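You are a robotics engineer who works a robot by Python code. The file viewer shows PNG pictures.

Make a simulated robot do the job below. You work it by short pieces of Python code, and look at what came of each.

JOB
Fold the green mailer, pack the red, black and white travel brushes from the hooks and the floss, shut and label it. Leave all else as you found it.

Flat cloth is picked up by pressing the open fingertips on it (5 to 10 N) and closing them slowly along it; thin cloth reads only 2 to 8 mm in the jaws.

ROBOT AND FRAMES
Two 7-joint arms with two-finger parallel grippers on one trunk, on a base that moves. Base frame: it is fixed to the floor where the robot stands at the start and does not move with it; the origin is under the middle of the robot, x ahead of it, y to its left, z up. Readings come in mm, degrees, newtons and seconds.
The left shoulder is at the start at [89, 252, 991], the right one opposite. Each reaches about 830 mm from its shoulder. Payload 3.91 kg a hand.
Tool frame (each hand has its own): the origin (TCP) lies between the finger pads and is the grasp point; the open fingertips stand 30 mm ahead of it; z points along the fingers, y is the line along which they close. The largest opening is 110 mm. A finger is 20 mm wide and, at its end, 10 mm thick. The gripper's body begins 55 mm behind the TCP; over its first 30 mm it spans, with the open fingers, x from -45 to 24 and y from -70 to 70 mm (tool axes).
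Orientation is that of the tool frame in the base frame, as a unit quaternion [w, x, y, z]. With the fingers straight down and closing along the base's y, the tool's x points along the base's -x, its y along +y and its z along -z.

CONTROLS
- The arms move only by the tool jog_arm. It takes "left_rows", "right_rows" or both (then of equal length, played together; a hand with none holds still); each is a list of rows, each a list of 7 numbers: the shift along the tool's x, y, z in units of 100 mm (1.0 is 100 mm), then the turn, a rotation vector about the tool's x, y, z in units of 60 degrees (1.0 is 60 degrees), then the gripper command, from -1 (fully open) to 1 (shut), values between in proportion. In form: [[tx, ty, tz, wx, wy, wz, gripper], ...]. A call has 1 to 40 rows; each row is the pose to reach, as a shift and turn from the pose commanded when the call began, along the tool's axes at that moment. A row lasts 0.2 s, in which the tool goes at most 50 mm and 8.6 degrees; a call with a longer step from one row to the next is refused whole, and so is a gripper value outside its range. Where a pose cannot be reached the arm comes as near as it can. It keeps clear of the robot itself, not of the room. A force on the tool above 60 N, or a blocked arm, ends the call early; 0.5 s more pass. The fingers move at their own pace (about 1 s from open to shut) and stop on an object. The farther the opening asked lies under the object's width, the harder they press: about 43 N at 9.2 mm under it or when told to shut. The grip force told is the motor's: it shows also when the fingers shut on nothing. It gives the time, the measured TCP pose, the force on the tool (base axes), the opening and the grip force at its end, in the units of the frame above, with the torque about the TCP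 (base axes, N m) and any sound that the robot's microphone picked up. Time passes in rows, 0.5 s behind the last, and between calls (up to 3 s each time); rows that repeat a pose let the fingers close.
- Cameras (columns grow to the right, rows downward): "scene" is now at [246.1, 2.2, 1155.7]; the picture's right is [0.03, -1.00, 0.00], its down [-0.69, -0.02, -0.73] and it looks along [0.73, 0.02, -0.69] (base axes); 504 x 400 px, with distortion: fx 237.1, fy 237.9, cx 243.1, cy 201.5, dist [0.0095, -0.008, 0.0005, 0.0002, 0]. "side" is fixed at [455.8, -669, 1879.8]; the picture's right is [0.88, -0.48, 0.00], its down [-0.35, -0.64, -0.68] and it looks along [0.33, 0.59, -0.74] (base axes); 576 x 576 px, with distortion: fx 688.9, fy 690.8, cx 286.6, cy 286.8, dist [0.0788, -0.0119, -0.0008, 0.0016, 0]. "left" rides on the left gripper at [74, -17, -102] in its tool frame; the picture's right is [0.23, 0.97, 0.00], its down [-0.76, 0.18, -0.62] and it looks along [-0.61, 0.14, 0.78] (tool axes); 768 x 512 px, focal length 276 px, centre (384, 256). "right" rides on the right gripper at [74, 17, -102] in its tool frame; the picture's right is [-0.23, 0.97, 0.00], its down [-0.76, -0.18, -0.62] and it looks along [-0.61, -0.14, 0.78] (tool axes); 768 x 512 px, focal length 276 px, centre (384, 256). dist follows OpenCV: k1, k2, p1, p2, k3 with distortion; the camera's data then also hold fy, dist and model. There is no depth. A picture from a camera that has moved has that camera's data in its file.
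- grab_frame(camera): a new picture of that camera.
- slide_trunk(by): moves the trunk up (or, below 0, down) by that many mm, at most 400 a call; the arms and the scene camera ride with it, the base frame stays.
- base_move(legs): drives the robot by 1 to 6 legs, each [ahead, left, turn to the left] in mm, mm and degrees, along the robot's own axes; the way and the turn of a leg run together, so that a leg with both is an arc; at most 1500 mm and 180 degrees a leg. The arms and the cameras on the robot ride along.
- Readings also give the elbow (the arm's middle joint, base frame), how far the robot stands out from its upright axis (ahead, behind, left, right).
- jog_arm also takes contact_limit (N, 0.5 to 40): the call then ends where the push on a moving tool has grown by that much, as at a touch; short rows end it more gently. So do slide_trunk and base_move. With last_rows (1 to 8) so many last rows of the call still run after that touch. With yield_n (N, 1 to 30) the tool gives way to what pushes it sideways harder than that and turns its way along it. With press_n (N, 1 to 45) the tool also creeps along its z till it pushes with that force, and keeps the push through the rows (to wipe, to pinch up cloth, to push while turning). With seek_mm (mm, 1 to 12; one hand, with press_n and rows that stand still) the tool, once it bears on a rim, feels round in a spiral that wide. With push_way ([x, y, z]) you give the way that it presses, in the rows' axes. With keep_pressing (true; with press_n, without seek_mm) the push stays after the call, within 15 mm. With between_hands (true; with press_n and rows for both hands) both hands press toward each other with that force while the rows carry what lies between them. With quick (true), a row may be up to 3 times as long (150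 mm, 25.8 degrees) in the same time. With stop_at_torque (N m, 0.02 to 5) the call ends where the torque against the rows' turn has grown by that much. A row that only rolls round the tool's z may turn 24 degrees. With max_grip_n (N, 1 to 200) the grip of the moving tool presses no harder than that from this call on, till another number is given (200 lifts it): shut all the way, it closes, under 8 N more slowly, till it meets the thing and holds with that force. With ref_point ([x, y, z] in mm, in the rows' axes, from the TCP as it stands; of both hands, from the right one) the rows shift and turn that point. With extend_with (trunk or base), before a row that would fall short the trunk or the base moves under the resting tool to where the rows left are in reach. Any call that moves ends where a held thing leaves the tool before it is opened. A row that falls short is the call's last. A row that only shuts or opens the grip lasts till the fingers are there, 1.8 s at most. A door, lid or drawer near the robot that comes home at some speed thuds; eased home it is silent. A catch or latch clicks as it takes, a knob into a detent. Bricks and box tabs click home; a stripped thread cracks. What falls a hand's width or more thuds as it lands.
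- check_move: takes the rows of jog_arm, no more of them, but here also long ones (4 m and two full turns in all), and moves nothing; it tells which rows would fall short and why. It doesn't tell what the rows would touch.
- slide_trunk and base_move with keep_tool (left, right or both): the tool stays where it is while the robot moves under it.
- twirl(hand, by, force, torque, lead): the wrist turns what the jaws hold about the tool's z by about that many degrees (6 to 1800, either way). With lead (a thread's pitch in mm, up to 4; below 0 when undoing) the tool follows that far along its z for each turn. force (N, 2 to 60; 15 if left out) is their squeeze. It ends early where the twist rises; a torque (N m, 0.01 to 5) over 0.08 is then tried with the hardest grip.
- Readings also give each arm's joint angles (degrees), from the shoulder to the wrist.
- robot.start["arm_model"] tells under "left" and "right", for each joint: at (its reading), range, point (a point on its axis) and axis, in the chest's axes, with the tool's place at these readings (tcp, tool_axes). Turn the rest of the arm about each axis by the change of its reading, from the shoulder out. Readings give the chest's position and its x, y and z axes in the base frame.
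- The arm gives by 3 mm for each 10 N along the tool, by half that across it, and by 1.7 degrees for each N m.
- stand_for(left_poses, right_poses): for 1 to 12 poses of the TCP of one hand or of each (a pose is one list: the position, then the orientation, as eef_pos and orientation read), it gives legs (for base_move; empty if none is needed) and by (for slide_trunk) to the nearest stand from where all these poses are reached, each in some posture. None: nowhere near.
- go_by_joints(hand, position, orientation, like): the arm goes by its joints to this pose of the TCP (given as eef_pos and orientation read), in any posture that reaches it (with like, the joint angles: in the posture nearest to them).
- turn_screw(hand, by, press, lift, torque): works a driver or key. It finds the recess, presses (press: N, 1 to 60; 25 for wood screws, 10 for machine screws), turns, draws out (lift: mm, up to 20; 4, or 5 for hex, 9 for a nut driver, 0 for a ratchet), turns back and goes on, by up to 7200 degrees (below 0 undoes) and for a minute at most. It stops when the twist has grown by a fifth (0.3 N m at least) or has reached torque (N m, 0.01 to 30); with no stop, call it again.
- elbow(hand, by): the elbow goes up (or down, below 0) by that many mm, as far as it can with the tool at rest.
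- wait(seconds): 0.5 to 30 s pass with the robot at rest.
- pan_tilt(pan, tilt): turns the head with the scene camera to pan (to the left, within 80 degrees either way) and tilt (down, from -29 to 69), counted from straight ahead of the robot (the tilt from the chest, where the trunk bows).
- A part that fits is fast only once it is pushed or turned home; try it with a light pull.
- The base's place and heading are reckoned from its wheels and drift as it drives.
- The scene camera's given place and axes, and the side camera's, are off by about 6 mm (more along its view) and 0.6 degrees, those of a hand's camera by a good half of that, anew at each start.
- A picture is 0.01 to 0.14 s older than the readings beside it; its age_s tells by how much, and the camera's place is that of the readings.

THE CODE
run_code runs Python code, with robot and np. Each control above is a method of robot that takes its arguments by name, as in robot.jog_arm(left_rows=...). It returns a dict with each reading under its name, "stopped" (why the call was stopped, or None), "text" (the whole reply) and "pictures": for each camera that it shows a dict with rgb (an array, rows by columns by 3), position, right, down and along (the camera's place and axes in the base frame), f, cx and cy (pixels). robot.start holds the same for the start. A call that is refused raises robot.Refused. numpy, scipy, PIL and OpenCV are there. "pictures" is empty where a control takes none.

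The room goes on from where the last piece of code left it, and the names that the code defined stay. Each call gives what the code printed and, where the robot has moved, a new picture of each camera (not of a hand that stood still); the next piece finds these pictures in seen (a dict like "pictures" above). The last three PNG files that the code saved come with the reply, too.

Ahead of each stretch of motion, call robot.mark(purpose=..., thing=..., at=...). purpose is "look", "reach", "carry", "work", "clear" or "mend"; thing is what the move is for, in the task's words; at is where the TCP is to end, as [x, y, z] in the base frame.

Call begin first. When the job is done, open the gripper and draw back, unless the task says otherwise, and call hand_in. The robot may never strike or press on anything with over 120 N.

Request:
begin()

```text
The code runs in /workdir/runs/start0.
time: 0.0
left_eef_pos: [480.6, 137.5, 991.1]
left_orientation: [0.0, -0.001, 1.0, 0.0]
left_wrist_force: [-0.5, -0.9, 0.3]
left_torque: [0.0, -0.01, -0.04]
left_finger_gap: 110.0
left_finger_force: 0.0
left_joint angles: [134.1, 30.7, -66.4, 102.4, -76.3, 115.2, -103.8]
left_elbow: [385.4, 401.4, 1044.5]
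right_eef_pos: [409.6, -137.4, 944.5]
right_orientation: [0.0, 0.0, 1.0, 0.0]
right_wrist_force: [0.1, 0.0, -1.0]
right_torque: [-0.01, 0.0, -0.01]
right_finger_gap: 110.0
right_finger_force: 0.0
right_joint angles: [124.5, 33.4, -60.3, 120.9, 104.4, -115.2, 90.4]
right_elbow: [382.0, -410.5, 997.0]
trunk travel left (down, up): [-250.0, 264.0]
robot x, y, heading: [-1.5, -0.6, -0.0]
stands out: [524.0, 321.0, 472.0, 488.0]
chest position: [73.9, -0.6, 1003.2]
chest axes: [[0.8068, 0.0, -0.5908], [0.0, 1.0, 0.0], [0.5908, 0.0, 0.8068]]
head pan, tilt: [1.5, 43.3]
at 0 s; pictures: scene, right, left, side
```

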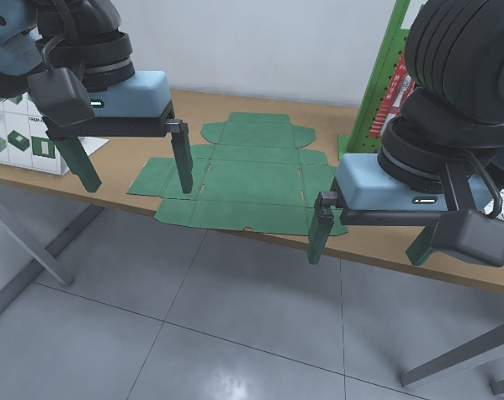

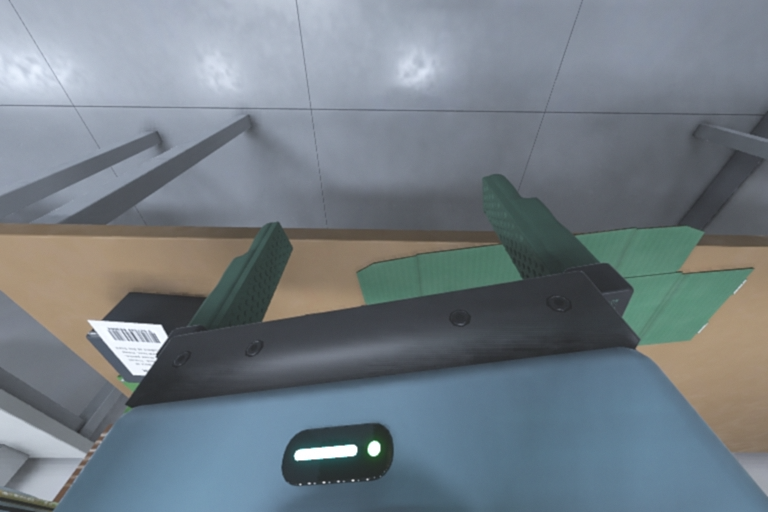

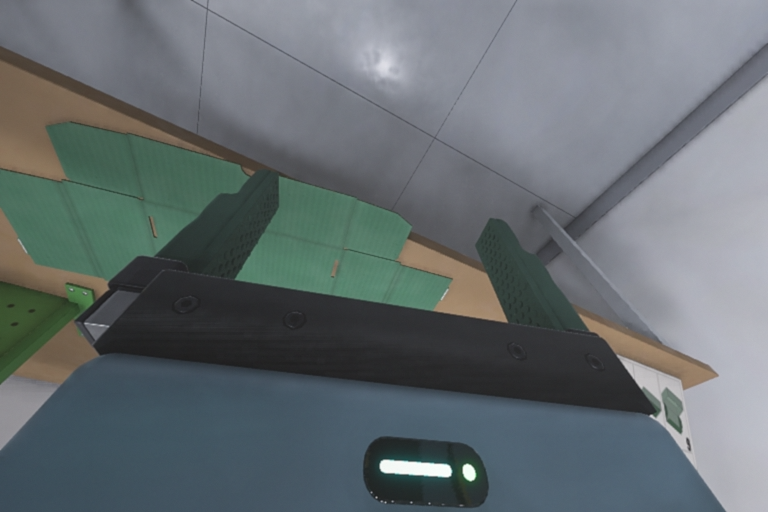

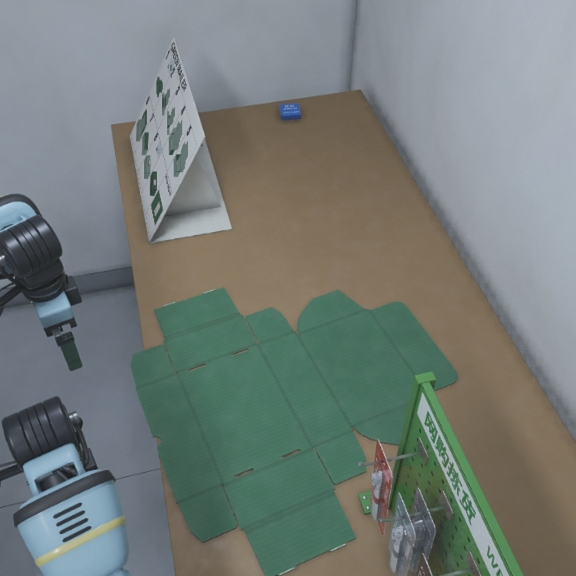

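```python
import cv2, os
from PIL import Image
print(robot.start.keys())
P=robot.start['pictures']
for k,v in P.items():
    print(k,{a:(b if a!='rgb' else b.shape) for a,b in v.items()})
def save(img,name,scale=1,crop=None):
    if isinstance(img,dict): img=img['rgb']
    img=np.asarray(img)
    if crop: img=img[crop[1]:crop[3],crop[0]:crop[2]]
    if scale!=1: img=cv2.resize(img,None,fx=scale,fy=scale,interpolation=cv2.INTER_CUBIC)
    Image.fromarray(img).save(name)
save(P['side'],'side.png',2)
save(P['scene'],'scene.png',2.5)
print(robot.start['arm_model'])
print(robot.start['text'])
```

```text
dict_keys(['stopped', 'text', 'time', 'left_eef_pos', 'left_orientation', 'left_wrist_force', 'left_torque', 'left_finger_gap', 'left_finger_force', 'left_joint angles', 'left_elbow', 'right_eef_pos', 'right_orientation', 'right_wrist_force', 'right_torque', 'right_finger_gap', 'right_finger_force', 'right_joint angles', 'right_elbow', 'trunk travel left (down, up)', 'robot x, y, heading', 'stands out', 'chest position', 'chest axes', 'head pan, tilt', 'pictures', 'arm_model'])
scene {'position': array([ 246.1,    2.2, 1155.7]), 'right': array([ 0.0255, -0.9997,  0.    ]), 'down': array([-0.686 , -0.0175, -0.7274]), 'along': array([ 0.7272,  0.0185, -0.6862]), 'f': 237.1, 'cx': 243.1, 'cy': 201.5, 'fy': 237.9, 'dist': array([ 0.0095, -0.008 ,  0.0005,  0.0002,  0.    ]), 'model': 'radial', 'age_s': 0.024, 'rgb': (400, 504, 3)}
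right {'position': array([ 335.2, -120.5, 1046.3]), 'right': array([0.2275, 0.9738, 0.0014]), 'down': array([ 0.7615, -0.1788,  0.623 ]), 'along': array([ 0.607 , -0.1406, -0.7822]), 'f': 276.3, 'cx': 384.0, 'cy': 256.0, 'age_s': 0.039, 'rgb': (512, 768, 3)}
left {'position': array([ 405.7,  119.3, 1093.3]), 'right': array([-2.279e-01,  9.737e-01, -3.000e-04]), 'down': array([0.7617, 0.1785, 0.6227]), 'along': array([ 0.6064,  0.1417, -0.7824]), 'f': 276.3, 'cx': 384.0, 'cy': 256.0, 'age_s': 0.042, 'rgb': (512, 768, 3)}
side {'position': array([ 455.8, -669. , 1879.8]), 'right': array([ 0.8758, -0.4826,  0.    ]), 'down': array([-0.355 , -0.6443, -0.6774]), 'along': array([ 0.3269,  0.5933, -0.7356]), 'f': 688.9, 'cx': 286.6, 'cy': 286.8, 'fy': 690.8, 'dist': array([ 0.0788, -0.0119, -0.0008,  0.0016,  0.    ]), 'model': 'radial', 'age_s': 0.044, 'rgb': (576, 576, 3)}
{'left': {'at': [134.09, 30.67, -66.36, 102.39, -76.31, 115.16, -103.78], 'range': [[-66.0, 170.0], [-23.0, 147.0], [-147.0, 147.0], [2.0, 144.0], [-164.0, 164.0], [-115.0, 115.0], [-172.0, 172.0]], 'point': [[20.0, 182.0, 0.0], [20.0, 252.0, 0.0], [81.7, 302.9, 59.7], [227.3, 398.1, 217.6], [238.2, 321.6, 285.3], [222.0, 138.0, 383.6], [254.5, 138.0, 339.2]], 'axis': [[0.0, -1.0, 0.0], [-0.6958, 0.0, 0.7182], [-0.6178, -0.5101, -0.5984], [0.7843, -0.3449, -0.5156], [0.0772, 0.879, -0.4705], [0.7836, 0.2383, 0.5737], [-0.5907, 0.0001, 0.8069]], 'slides': [False, False, False, False, False, False, False], 'tcp': [334.3, 138.0, 230.3], 'tool_axes': [[-0.8069, -0.0001, -0.5907], [0.0, 1.0, -0.0001], [0.5907, -0.0001, -0.8069]]}, 'right': {'at': [124.49, 33.41, -60.34, 120.94, 104.39, -115.17, 90.42], 'range': [[-66.0, 170.0], [-23.0, 147.0], [-147.0, 147.0], [2.0, 144.0], [-164.0, 164.0], [-115.0, 115.0], [-172.0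, 172.0]], 'point': [[20.0, -182.0, 0.0], [20.0, -252.0, 0.0], [88.7, -307.0, 47.2], [252.4, -413.5, 177.7], [246.7, -327.5, 233.7], [193.2, -138.3, 304.5], [225.8, -138.4, 260.1]], 'axis': [[0.0, -1.0, 0.0], [0.5663, 0.0, -0.8242], [0.688, -0.5506, 0.4728], [-0.7167, -0.4131, 0.5619], [-0.2559, 0.9053, 0.3391], [0.8065, 0.0066, 0.5911], [0.5911, -0.0005, -0.8066]], 'slides': [False, False, False, False, False, False, False], 'tcp': [305.6, -138.4, 151.3], 'tool_axes': [[-0.8066, 0.0007, -0.5911], [0.0008, 1.0, 0.0], [0.5911, -0.0005, -0.8066]]}}
time: 0.0
left_eef_pos: [480.6, 137.5, 991.1]
left_orientation: [0.0, -0.001, 1.0, 0.0]
left_wrist_force: [-0.5, -0.9, 0.3]
left_torque: [0.0, -0.01, -0.04]
left_finger_gap: 110.0
left_finger_force: 0.0
left_joint angles: [134.1, 30.7, -66.4, 102.4, -76.3, 115.2, -103.8]
left_elbow: [385.4, 401.4, 1044.5]
right_eef_pos: [409.6, -137.4, 944.5]
right_orientation: [0.0, 0.0, 1.0, 0.0]
right_wrist_force: [0.1, 0.0, -1.0]
right_torque: [-0.01, 0.0, -0.01]
right_finger_gap: 110.0
right_finger_force: 0.0
right_joint angles: [124.5, 33.4, -60.3, 120.9, 104.4, -115.2, 90.4]
right_elbow: [382.0, -410.5, 997.0]
trunk travel left (down, up): [-250.0, 264.0]
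robot x, y, heading: [-1.5, -0.6, -0.0]
stands out: [524.0, 321.0, 472.0, 488.0]
chest position: [73.9, -0.6, 1003.2]
chest axes: [[0.8068, 0.0, -0.5908], [0.0, 1.0, 0.0], [0.5908, 0.0, 0.8068]]
head pan, tilt: [1.5, 43.3]
at 0 s; pictures: side.png, scene.png
```

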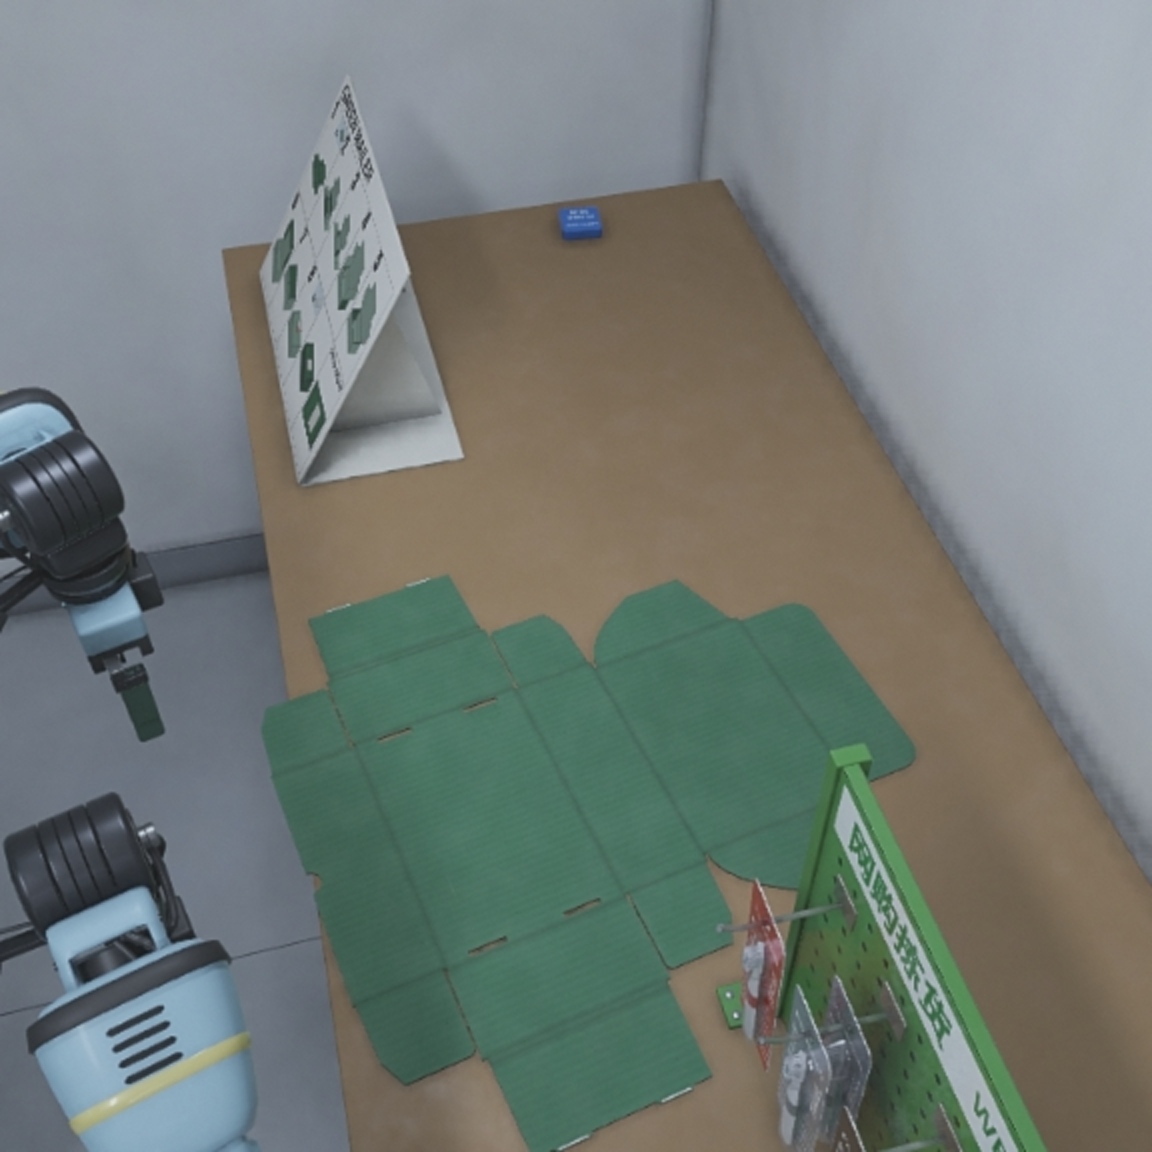

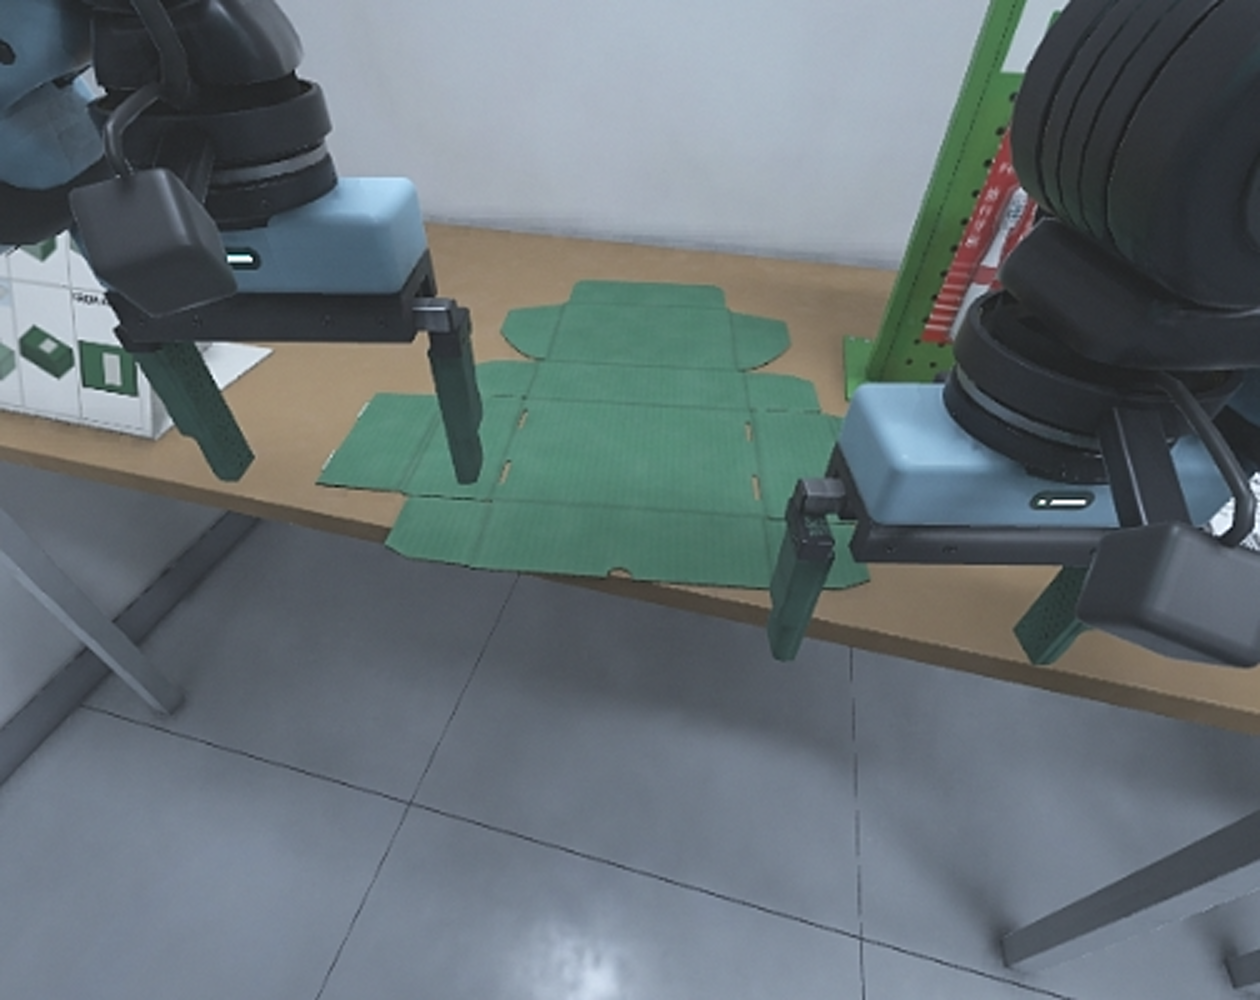

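```python
from scipy.spatial.transform import Rotation as Rot
np.set_printoptions(precision=1,suppress=True,linewidth=160)
def K(c):
    return np.array([[c['f'],0,c['cx']],[0,c.get('fy',c['f']),c['cy']],[0,0,1.]]), np.array(c.get('dist',np.zeros(5)),float)
def CR(c): return np.array([c['right'],c['down'],c['along']],float)
def ray(c,u,v):
    k,d=K(c)
    p=cv2.undistortPoints(np.array([[[u,v]]],float),k,d)[0,0]
    r=CR(c).T@np.array([p[0],p[1],1.]); return np.array(c['position'],float), r/np.linalg.norm(r)
def onz(c,u,v,z):
    o,r=ray(c,u,v); return o+r*(z-o[2])/r[2]
def onplane(c,u,v,p0,n):
    o,r=ray(c,u,v); return o+r*np.dot(np.array(p0)-o,n)/np.dot(r,n)
def proj(c,X):
    X=np.atleast_2d(np.array(X,float)); k,d=K(c)
    Y=(X-np.array(c['position']))@CR(c).T
    return cv2.projectPoints(Y,np.zeros(3),np.zeros(3),k,d)[0][:,0]
def tri(obs):
    A=np.zeros((3,3));b=np.zeros(3);rs=[]
    for c,u,v in obs:
        o,r=ray(c,u,v);M=np.eye(3)-np.outer(r,r);A+=M;b+=M@o;rs.append((o,M))
    X=np.linalg.solve(A,b)
    return X,[round(float(np.linalg.norm(M@(X-o))),1) for o,M in rs]
S0=P['side'];C0=P['scene'];L0=P['left'];R0=P['right']
pairs={'left flap near':((310,621),(317,484)),'left flap far':((448,575),(374,393)),'notch':((322,882),(619,569)),
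'slotLn':((395,734),(505,473)),'slotLf':((480,704),(523,419)),'slotRn':((488,945),(756,487)),'slotRf':((582,908),(749,432)),
'lidL':((742,620),(570,303)),'lidbaseL':((596,667),(545,360)),'lidbaseR':((708,854),(742,370))}
for k,(a,b) in pairs.items():
    print(k,tri([(S0,(a[0]-.5)/2,(a[1]-.5)/2),(C0,(b[0]-.75)/2.5,(b[1]-.75)/2.5)]))
save(S0,'a.png',4,(110,270,370,576))
save(L0,'b.png',2.5,(0,100,480,330))
save(R0,'c.png',2,(60,200,768,420))
```

```text
left flap near (array([670.4, 295.6, 776.3]), [0.6, 0.6])
left flap far (array([825.8, 286.8, 777.6]), [1.6, 1.6])
notch (array([567. ,   1. , 778.8]), [1.0, 1.0])
slotLn (array([688.5, 116. , 779.1]), [1.1, 1.1])
slotLf (array([777.8, 109.2, 779.7]), [0.2, 0.2])
slotRn (array([ 669.5, -127.5,  781.4]), [0.9, 0.9])
slotRf (array([ 758.7, -134.6,  779.5]), [1.4, 1.4])
lidL (array([1070.2,   78.5,  776.7]), [0.8, 0.8])
lidbaseL (array([903.7,  97. , 778.6]), [1.4, 1.4])
lidbaseR (array([ 884.9, -143.7,  780.1]), [0.3, 0.3])
at 0 s; pictures: a.png, b.png, c.png
```

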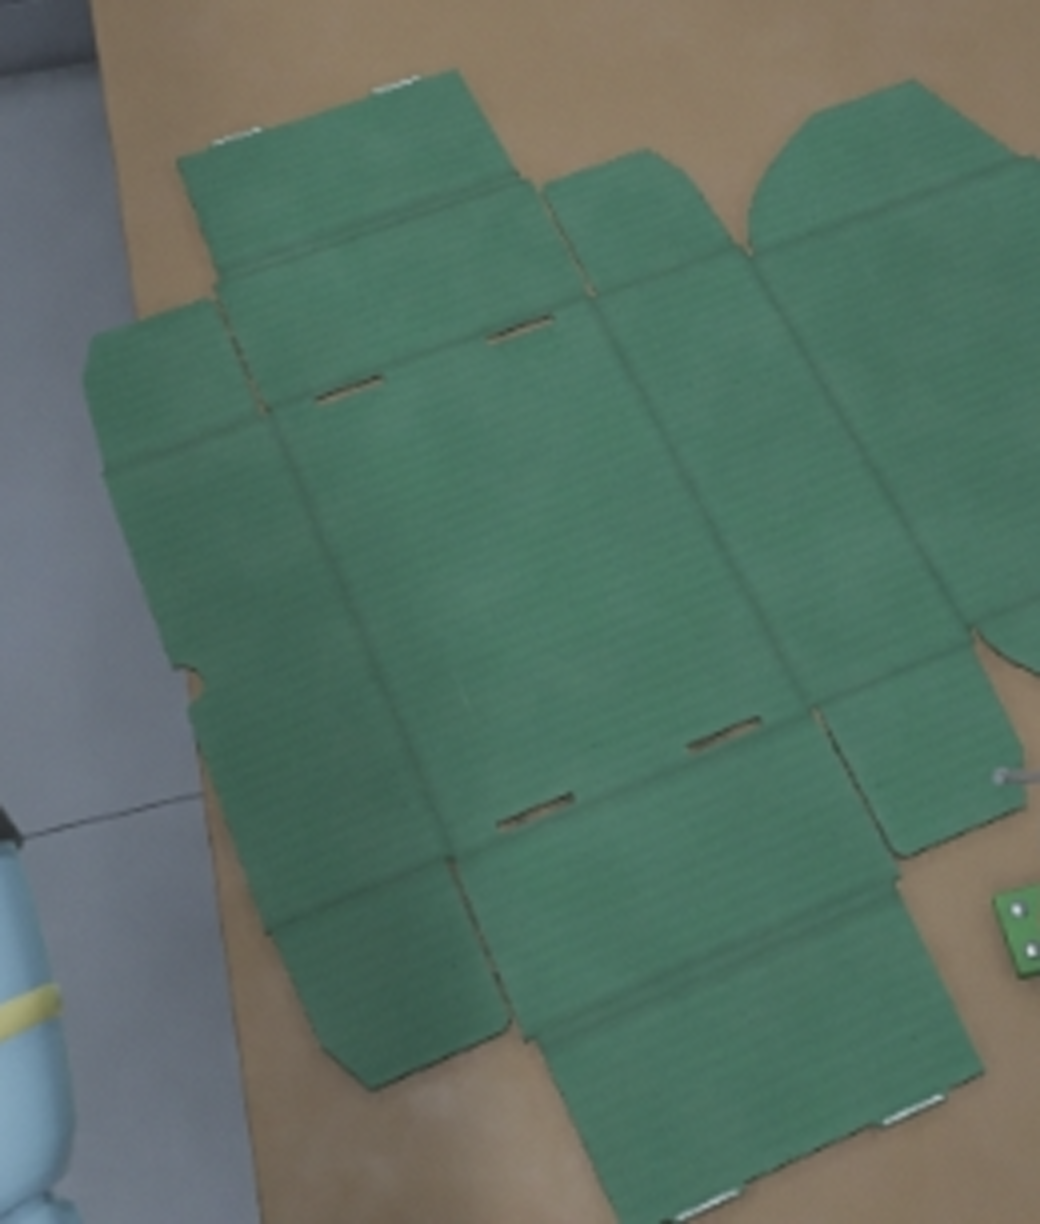

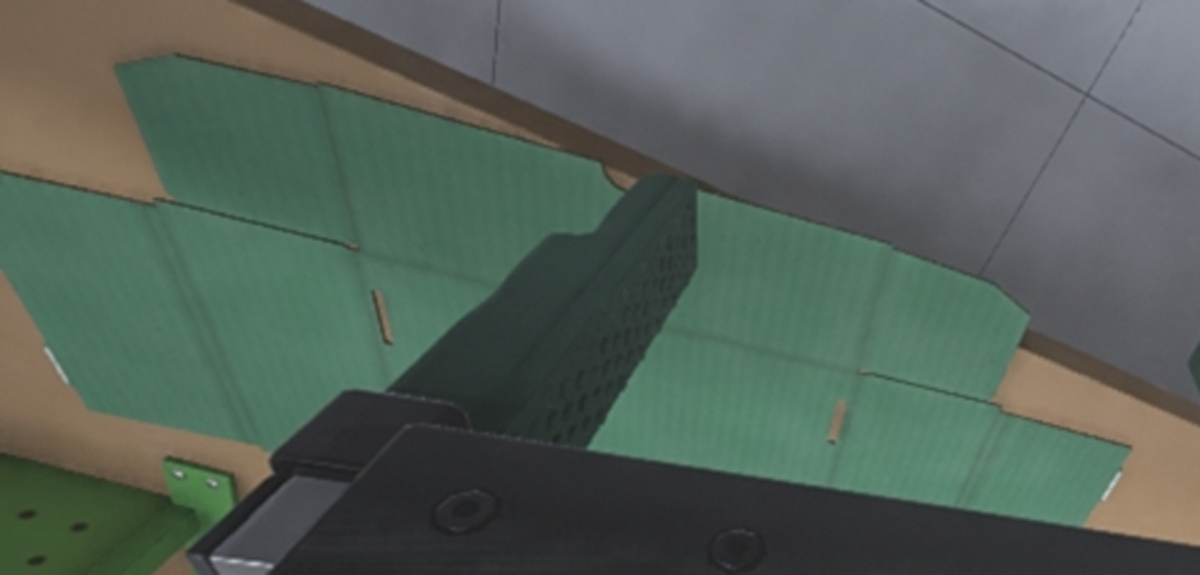

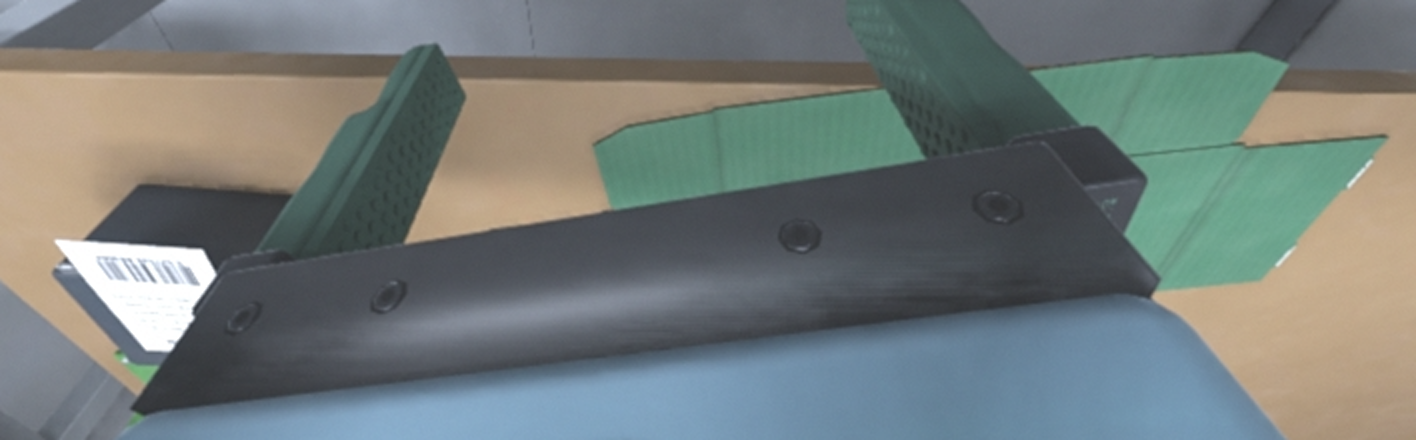

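```python
def rect(c,o,ex,ey,w,h,s):
    # image: col along ex, row along ey; origin o; s px per mm
    jj,ii=np.meshgrid(np.arange(int(w*s)),np.arange(int(h*s)))
    X=np.array(o,float)+(jj[...,None]/s)*np.array(ex,float)+(ii[...,None]/s)*np.array(ey,float)
    Y=(X-np.array(c['position']))@CR(c).T
    k,d=K(c)
    x=Y[...,0]/Y[...,2];y=Y[...,1]/Y[...,2];r2=x*x+y*y
    q=1+d[0]*r2+d[1]*r2*r2
    xd=x*q+2*d[2]*x*y+d[3]*(r2+2*x*x);yd=y*q+d[2]*(r2+2*y*y)+2*d[3]*x*y
    u=k[0,0]*xd+k[0,2];v=k[1,1]*yd+k[1,2]
    u[Y[...,2]<=0]=-1
    return cv2.remap(np.ascontiguousarray(c['rgb']),u.astype('f4'),v.astype('f4'),cv2.INTER_CUBIC)
def top(c,z,x0,x1,y0,y1,s=1.5,grid=50):
    im=rect(c,[x1,y1,z],[0,-1,0],[-1,0,0],y1-y0,x1-x0,s).copy()
    if grid:
        for x in range(int(np.ceil(x0/grid))*grid,x1,grid):
            r=int((x1-x)*s);cv2.line(im,(0,r),(12,r),(255,255,0),1);cv2.putText(im,str(x),(14,r+4),0,.4,(255,255,0),1)
            for y in range(int(np.ceil(y0/grid))*grid,y1,grid):
                cv2.circle(im,(int((y1-y)*s),r),1,(255,0,0),-1)
        for y in range(int(np.ceil(y0/grid))*grid,y1,grid):
            r=int((y1-y)*s);cv2.line(im,(r,0),(r,12),(255,255,0),1);cv2.putText(im,str(y),(r-12,24),0,.4,(255,255,0),1)
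    return im
save(top(S0,779,500,1400,-400,1150,0.95,100),'a.png')
save(top(S0,779,530,1180,-360,340,1.8),'b.png')
for p in [(223,250),(722,180),(350,1150),(1152,885),(300,486),(463,457),(261,272),(580,235)]:
    print(p,onz(S0,p[0]/2,p[1]/2,778))
A=onz(S0,150,243,778);B=onz(S0,130.5,136,778)
print(A,B, tri([(S0,150,243),(C0,157/2.5,438/2.5)]))
```

```text
(223, 250) [814.8 978.  778. ]
(722, 180) [1510.5  796.3  778. ]
(350, 1150) [ 499.8 -228.8  778. ]
(1152, 885) [1213.9 -356.2  778. ]
(300, 486) [735.9 491.1 778. ]
(463, 457) [921.6 445.3 778. ]
(261, 272) [842.5 905.6 778. ]
(580, 235) [1262.5  775.8  778. ]
[735.9 491.1 778. ] [842.5 905.6 778. ] (array([735.9, 489.9, 777.7]), [1.0, 1.0])
at 0 s; pictures: a.png, b.png
```

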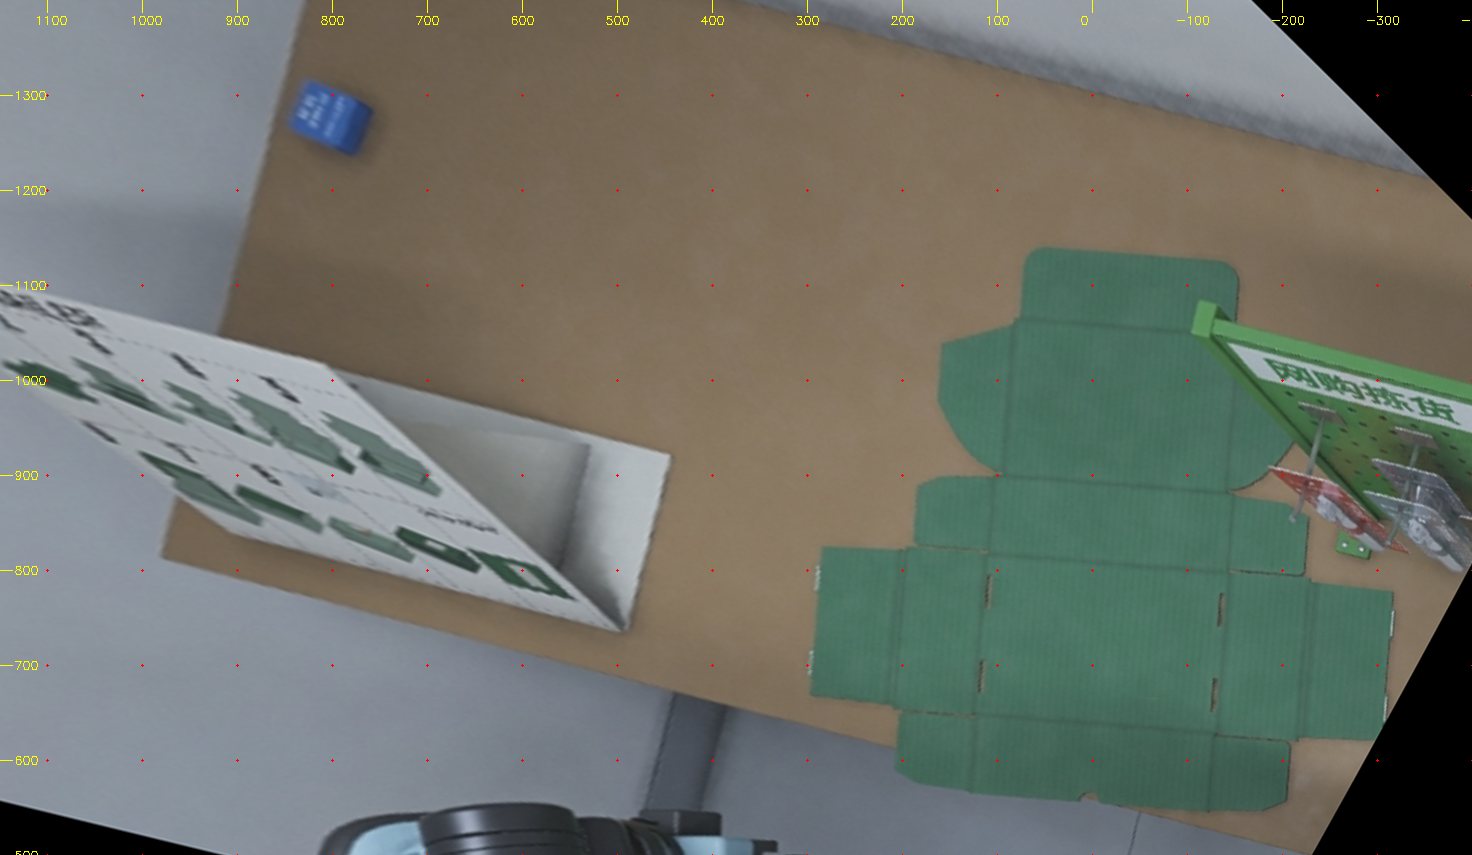

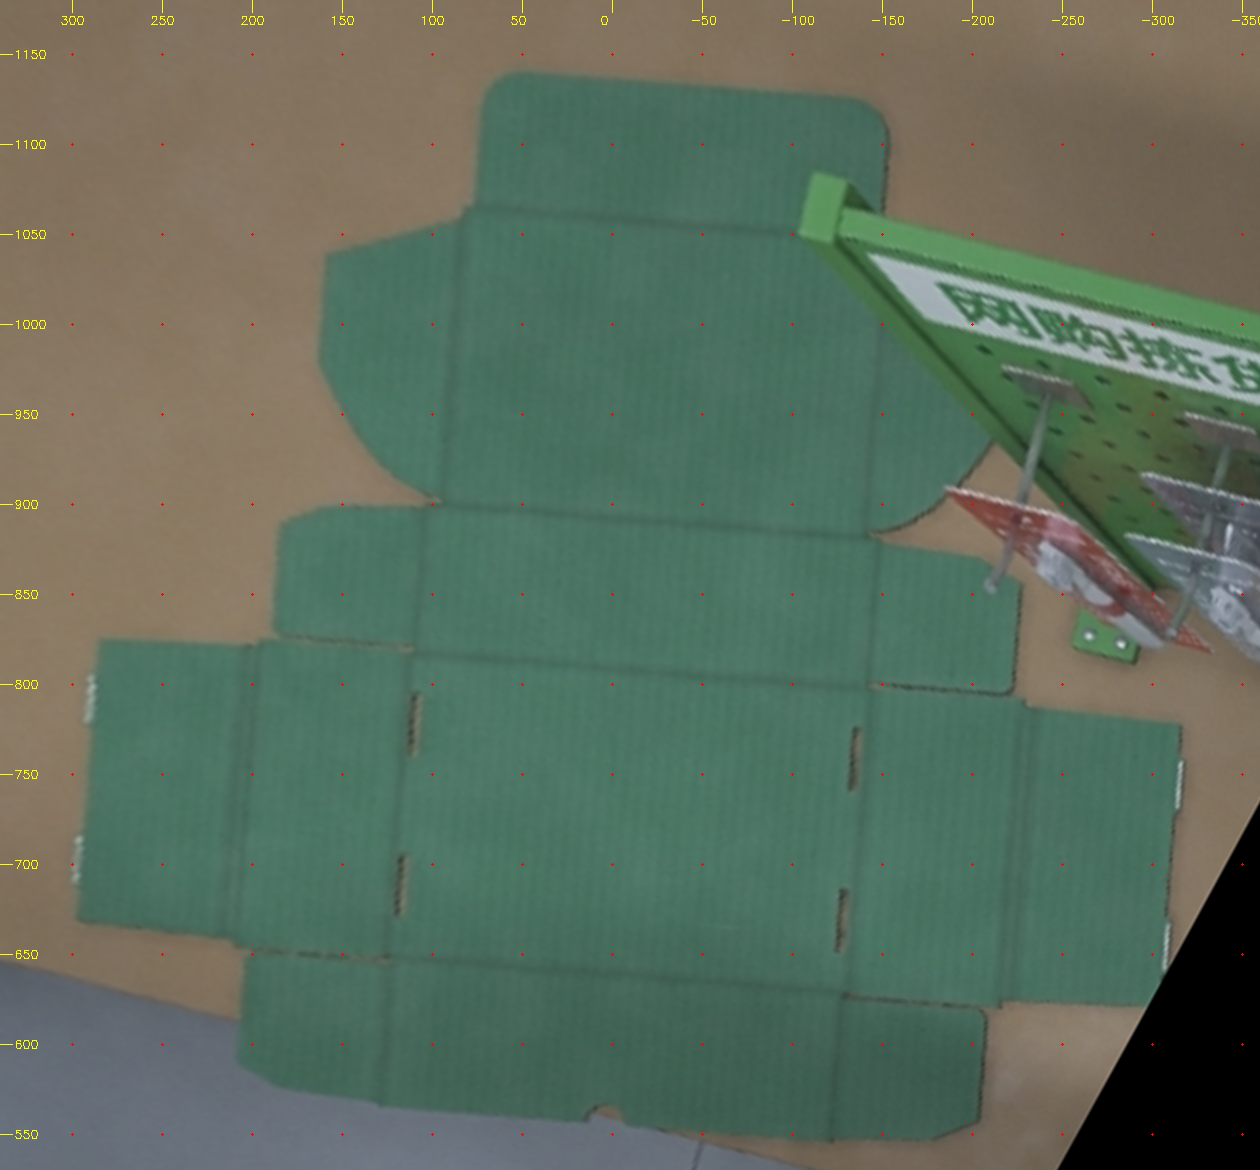

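```python
ex=(A-B);L=np.linalg.norm(ex);ex/=L
T=onplane(S0,409/2,273/2,A,ex);print(T,L)
ey=A-T;H=np.linalg.norm(ey);ey/=H;print(H)
o=B-ey*H
acc=[]
for i in range(8):
    r=robot.grab_frame(camera='side'); 
    c=r['pictures']['side'] if 'pictures' in r else r
    acc.append(c['rgb'].astype(float))
print(np.std(acc,axis=0).mean())
S1=dict(c);S1['rgb']=np.mean(acc,0).astype('u1')
save(rect(S1,o-ex*10-ey*10,ex,ey,L+20,H+20,3),'a.png')
save(rect(C0,o-ex*10-ey*10,ex,ey,L+20,H+20,2),'b.png')
```

```text
[ 881.8  453.6 1043. ] 428.0076749429668
304.8121175118469
0.6907891950998033
at 0 s; pictures: a.png, b.png
```

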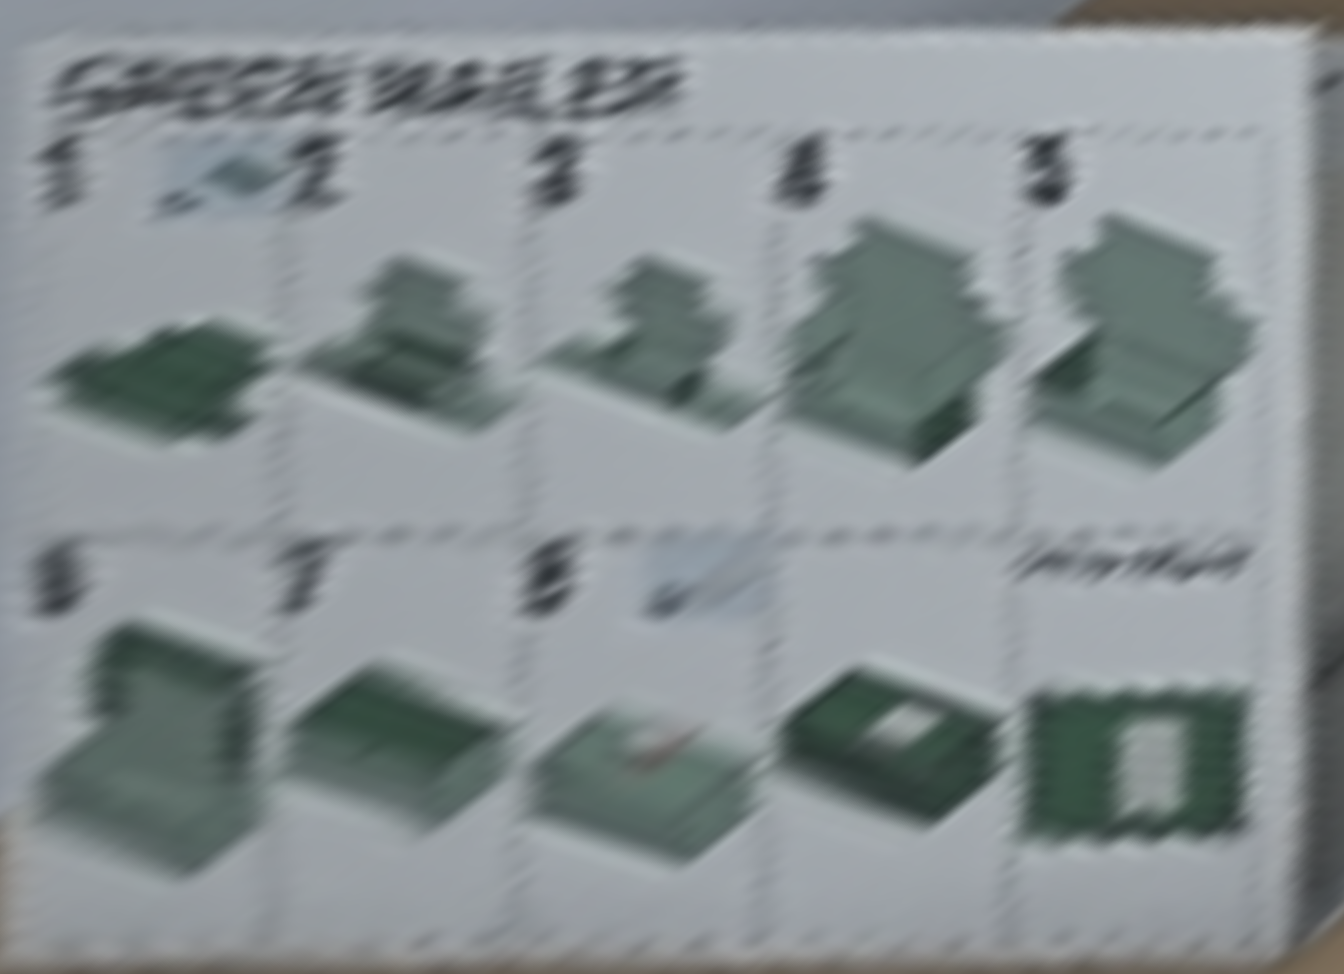

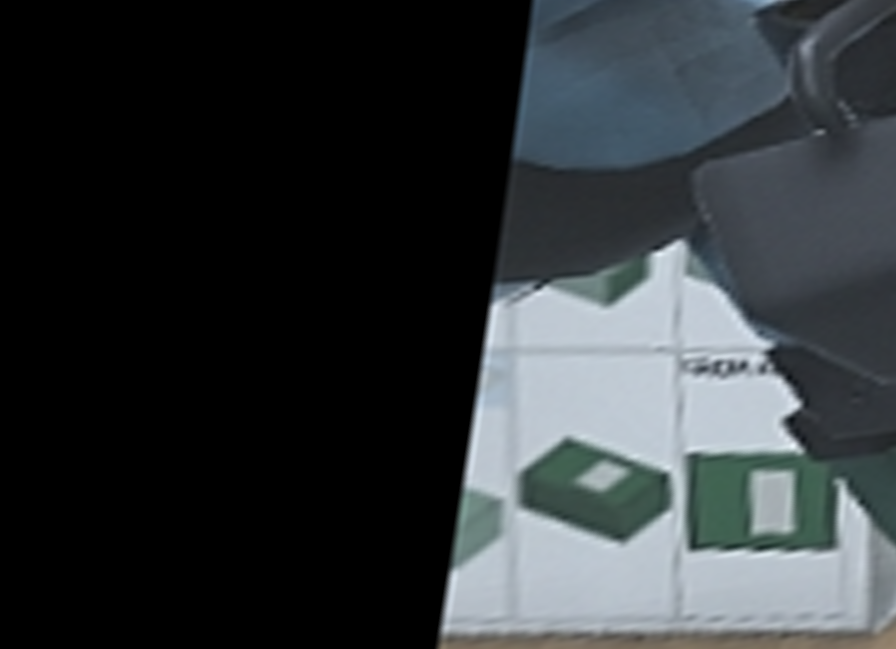

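```python
def frame(x,y,a,z=0):
    a=np.radians(a);M=np.eye(4);M[:3,:3]=[[np.cos(a),-np.sin(a),0],[np.sin(a),np.cos(a),0],[0,0,1]];M[:3,3]=[x,y,z];return M
def tp(M,p): return (np.asarray(p,float)@M[:3,:3].T)+M[:3,3]
def topf(c,M,z,x0,x1,y0,y1,s=1.5,grid=50):
    o=tp(M,[x1,y1,z]);im=rect(c,o,-M[:3,1],-M[:3,0],y1-y0,x1-x0,s).copy()
    if grid:
        for x in range(int(np.ceil(x0/grid))*grid,x1,grid):
            r=int((x1-x)*s);cv2.line(im,(0,r),(12,r),(255,255,0),1);cv2.putText(im,str(x),(14,r+4),0,.4,(255,255,0),1)
            for y in range(int(np.ceil(y0/grid))*grid,y1,grid):
                cv2.circle(im,(int((y1-y)*s),r),1,(255,0,0),-1)
        for y in range(int(np.ceil(y0/grid))*grid,y1,grid):
            r=int((y1-y)*s);cv2.line(im,(r,0),(r,12),(255,255,0),1);cv2.putText(im,str(y),(r-12,24),0,.4,(255,255,0),1)
    return im
def enh(im,g=2.5):
    im=im.astype(float);b=cv2.GaussianBlur(im,(0,0),12);return np.clip(b+(im-b)*g,0,255).astype('u1')
BX=frame(722.5,-10.4,-4.5)
save(enh(topf(S1,BX,779,-190,430,-320,320,2)),'a.png')
save(np.vstack([enh(topf(c,BX,779,-190,110,-320,320,2)) for c in (L0,R0)]),'b.png')
save(enh(topf(C0,BX,779,-190,430,-320,320,2)),'c.png')
```

```text
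at 0 s; pictures: a.png, b.png, c.png
```

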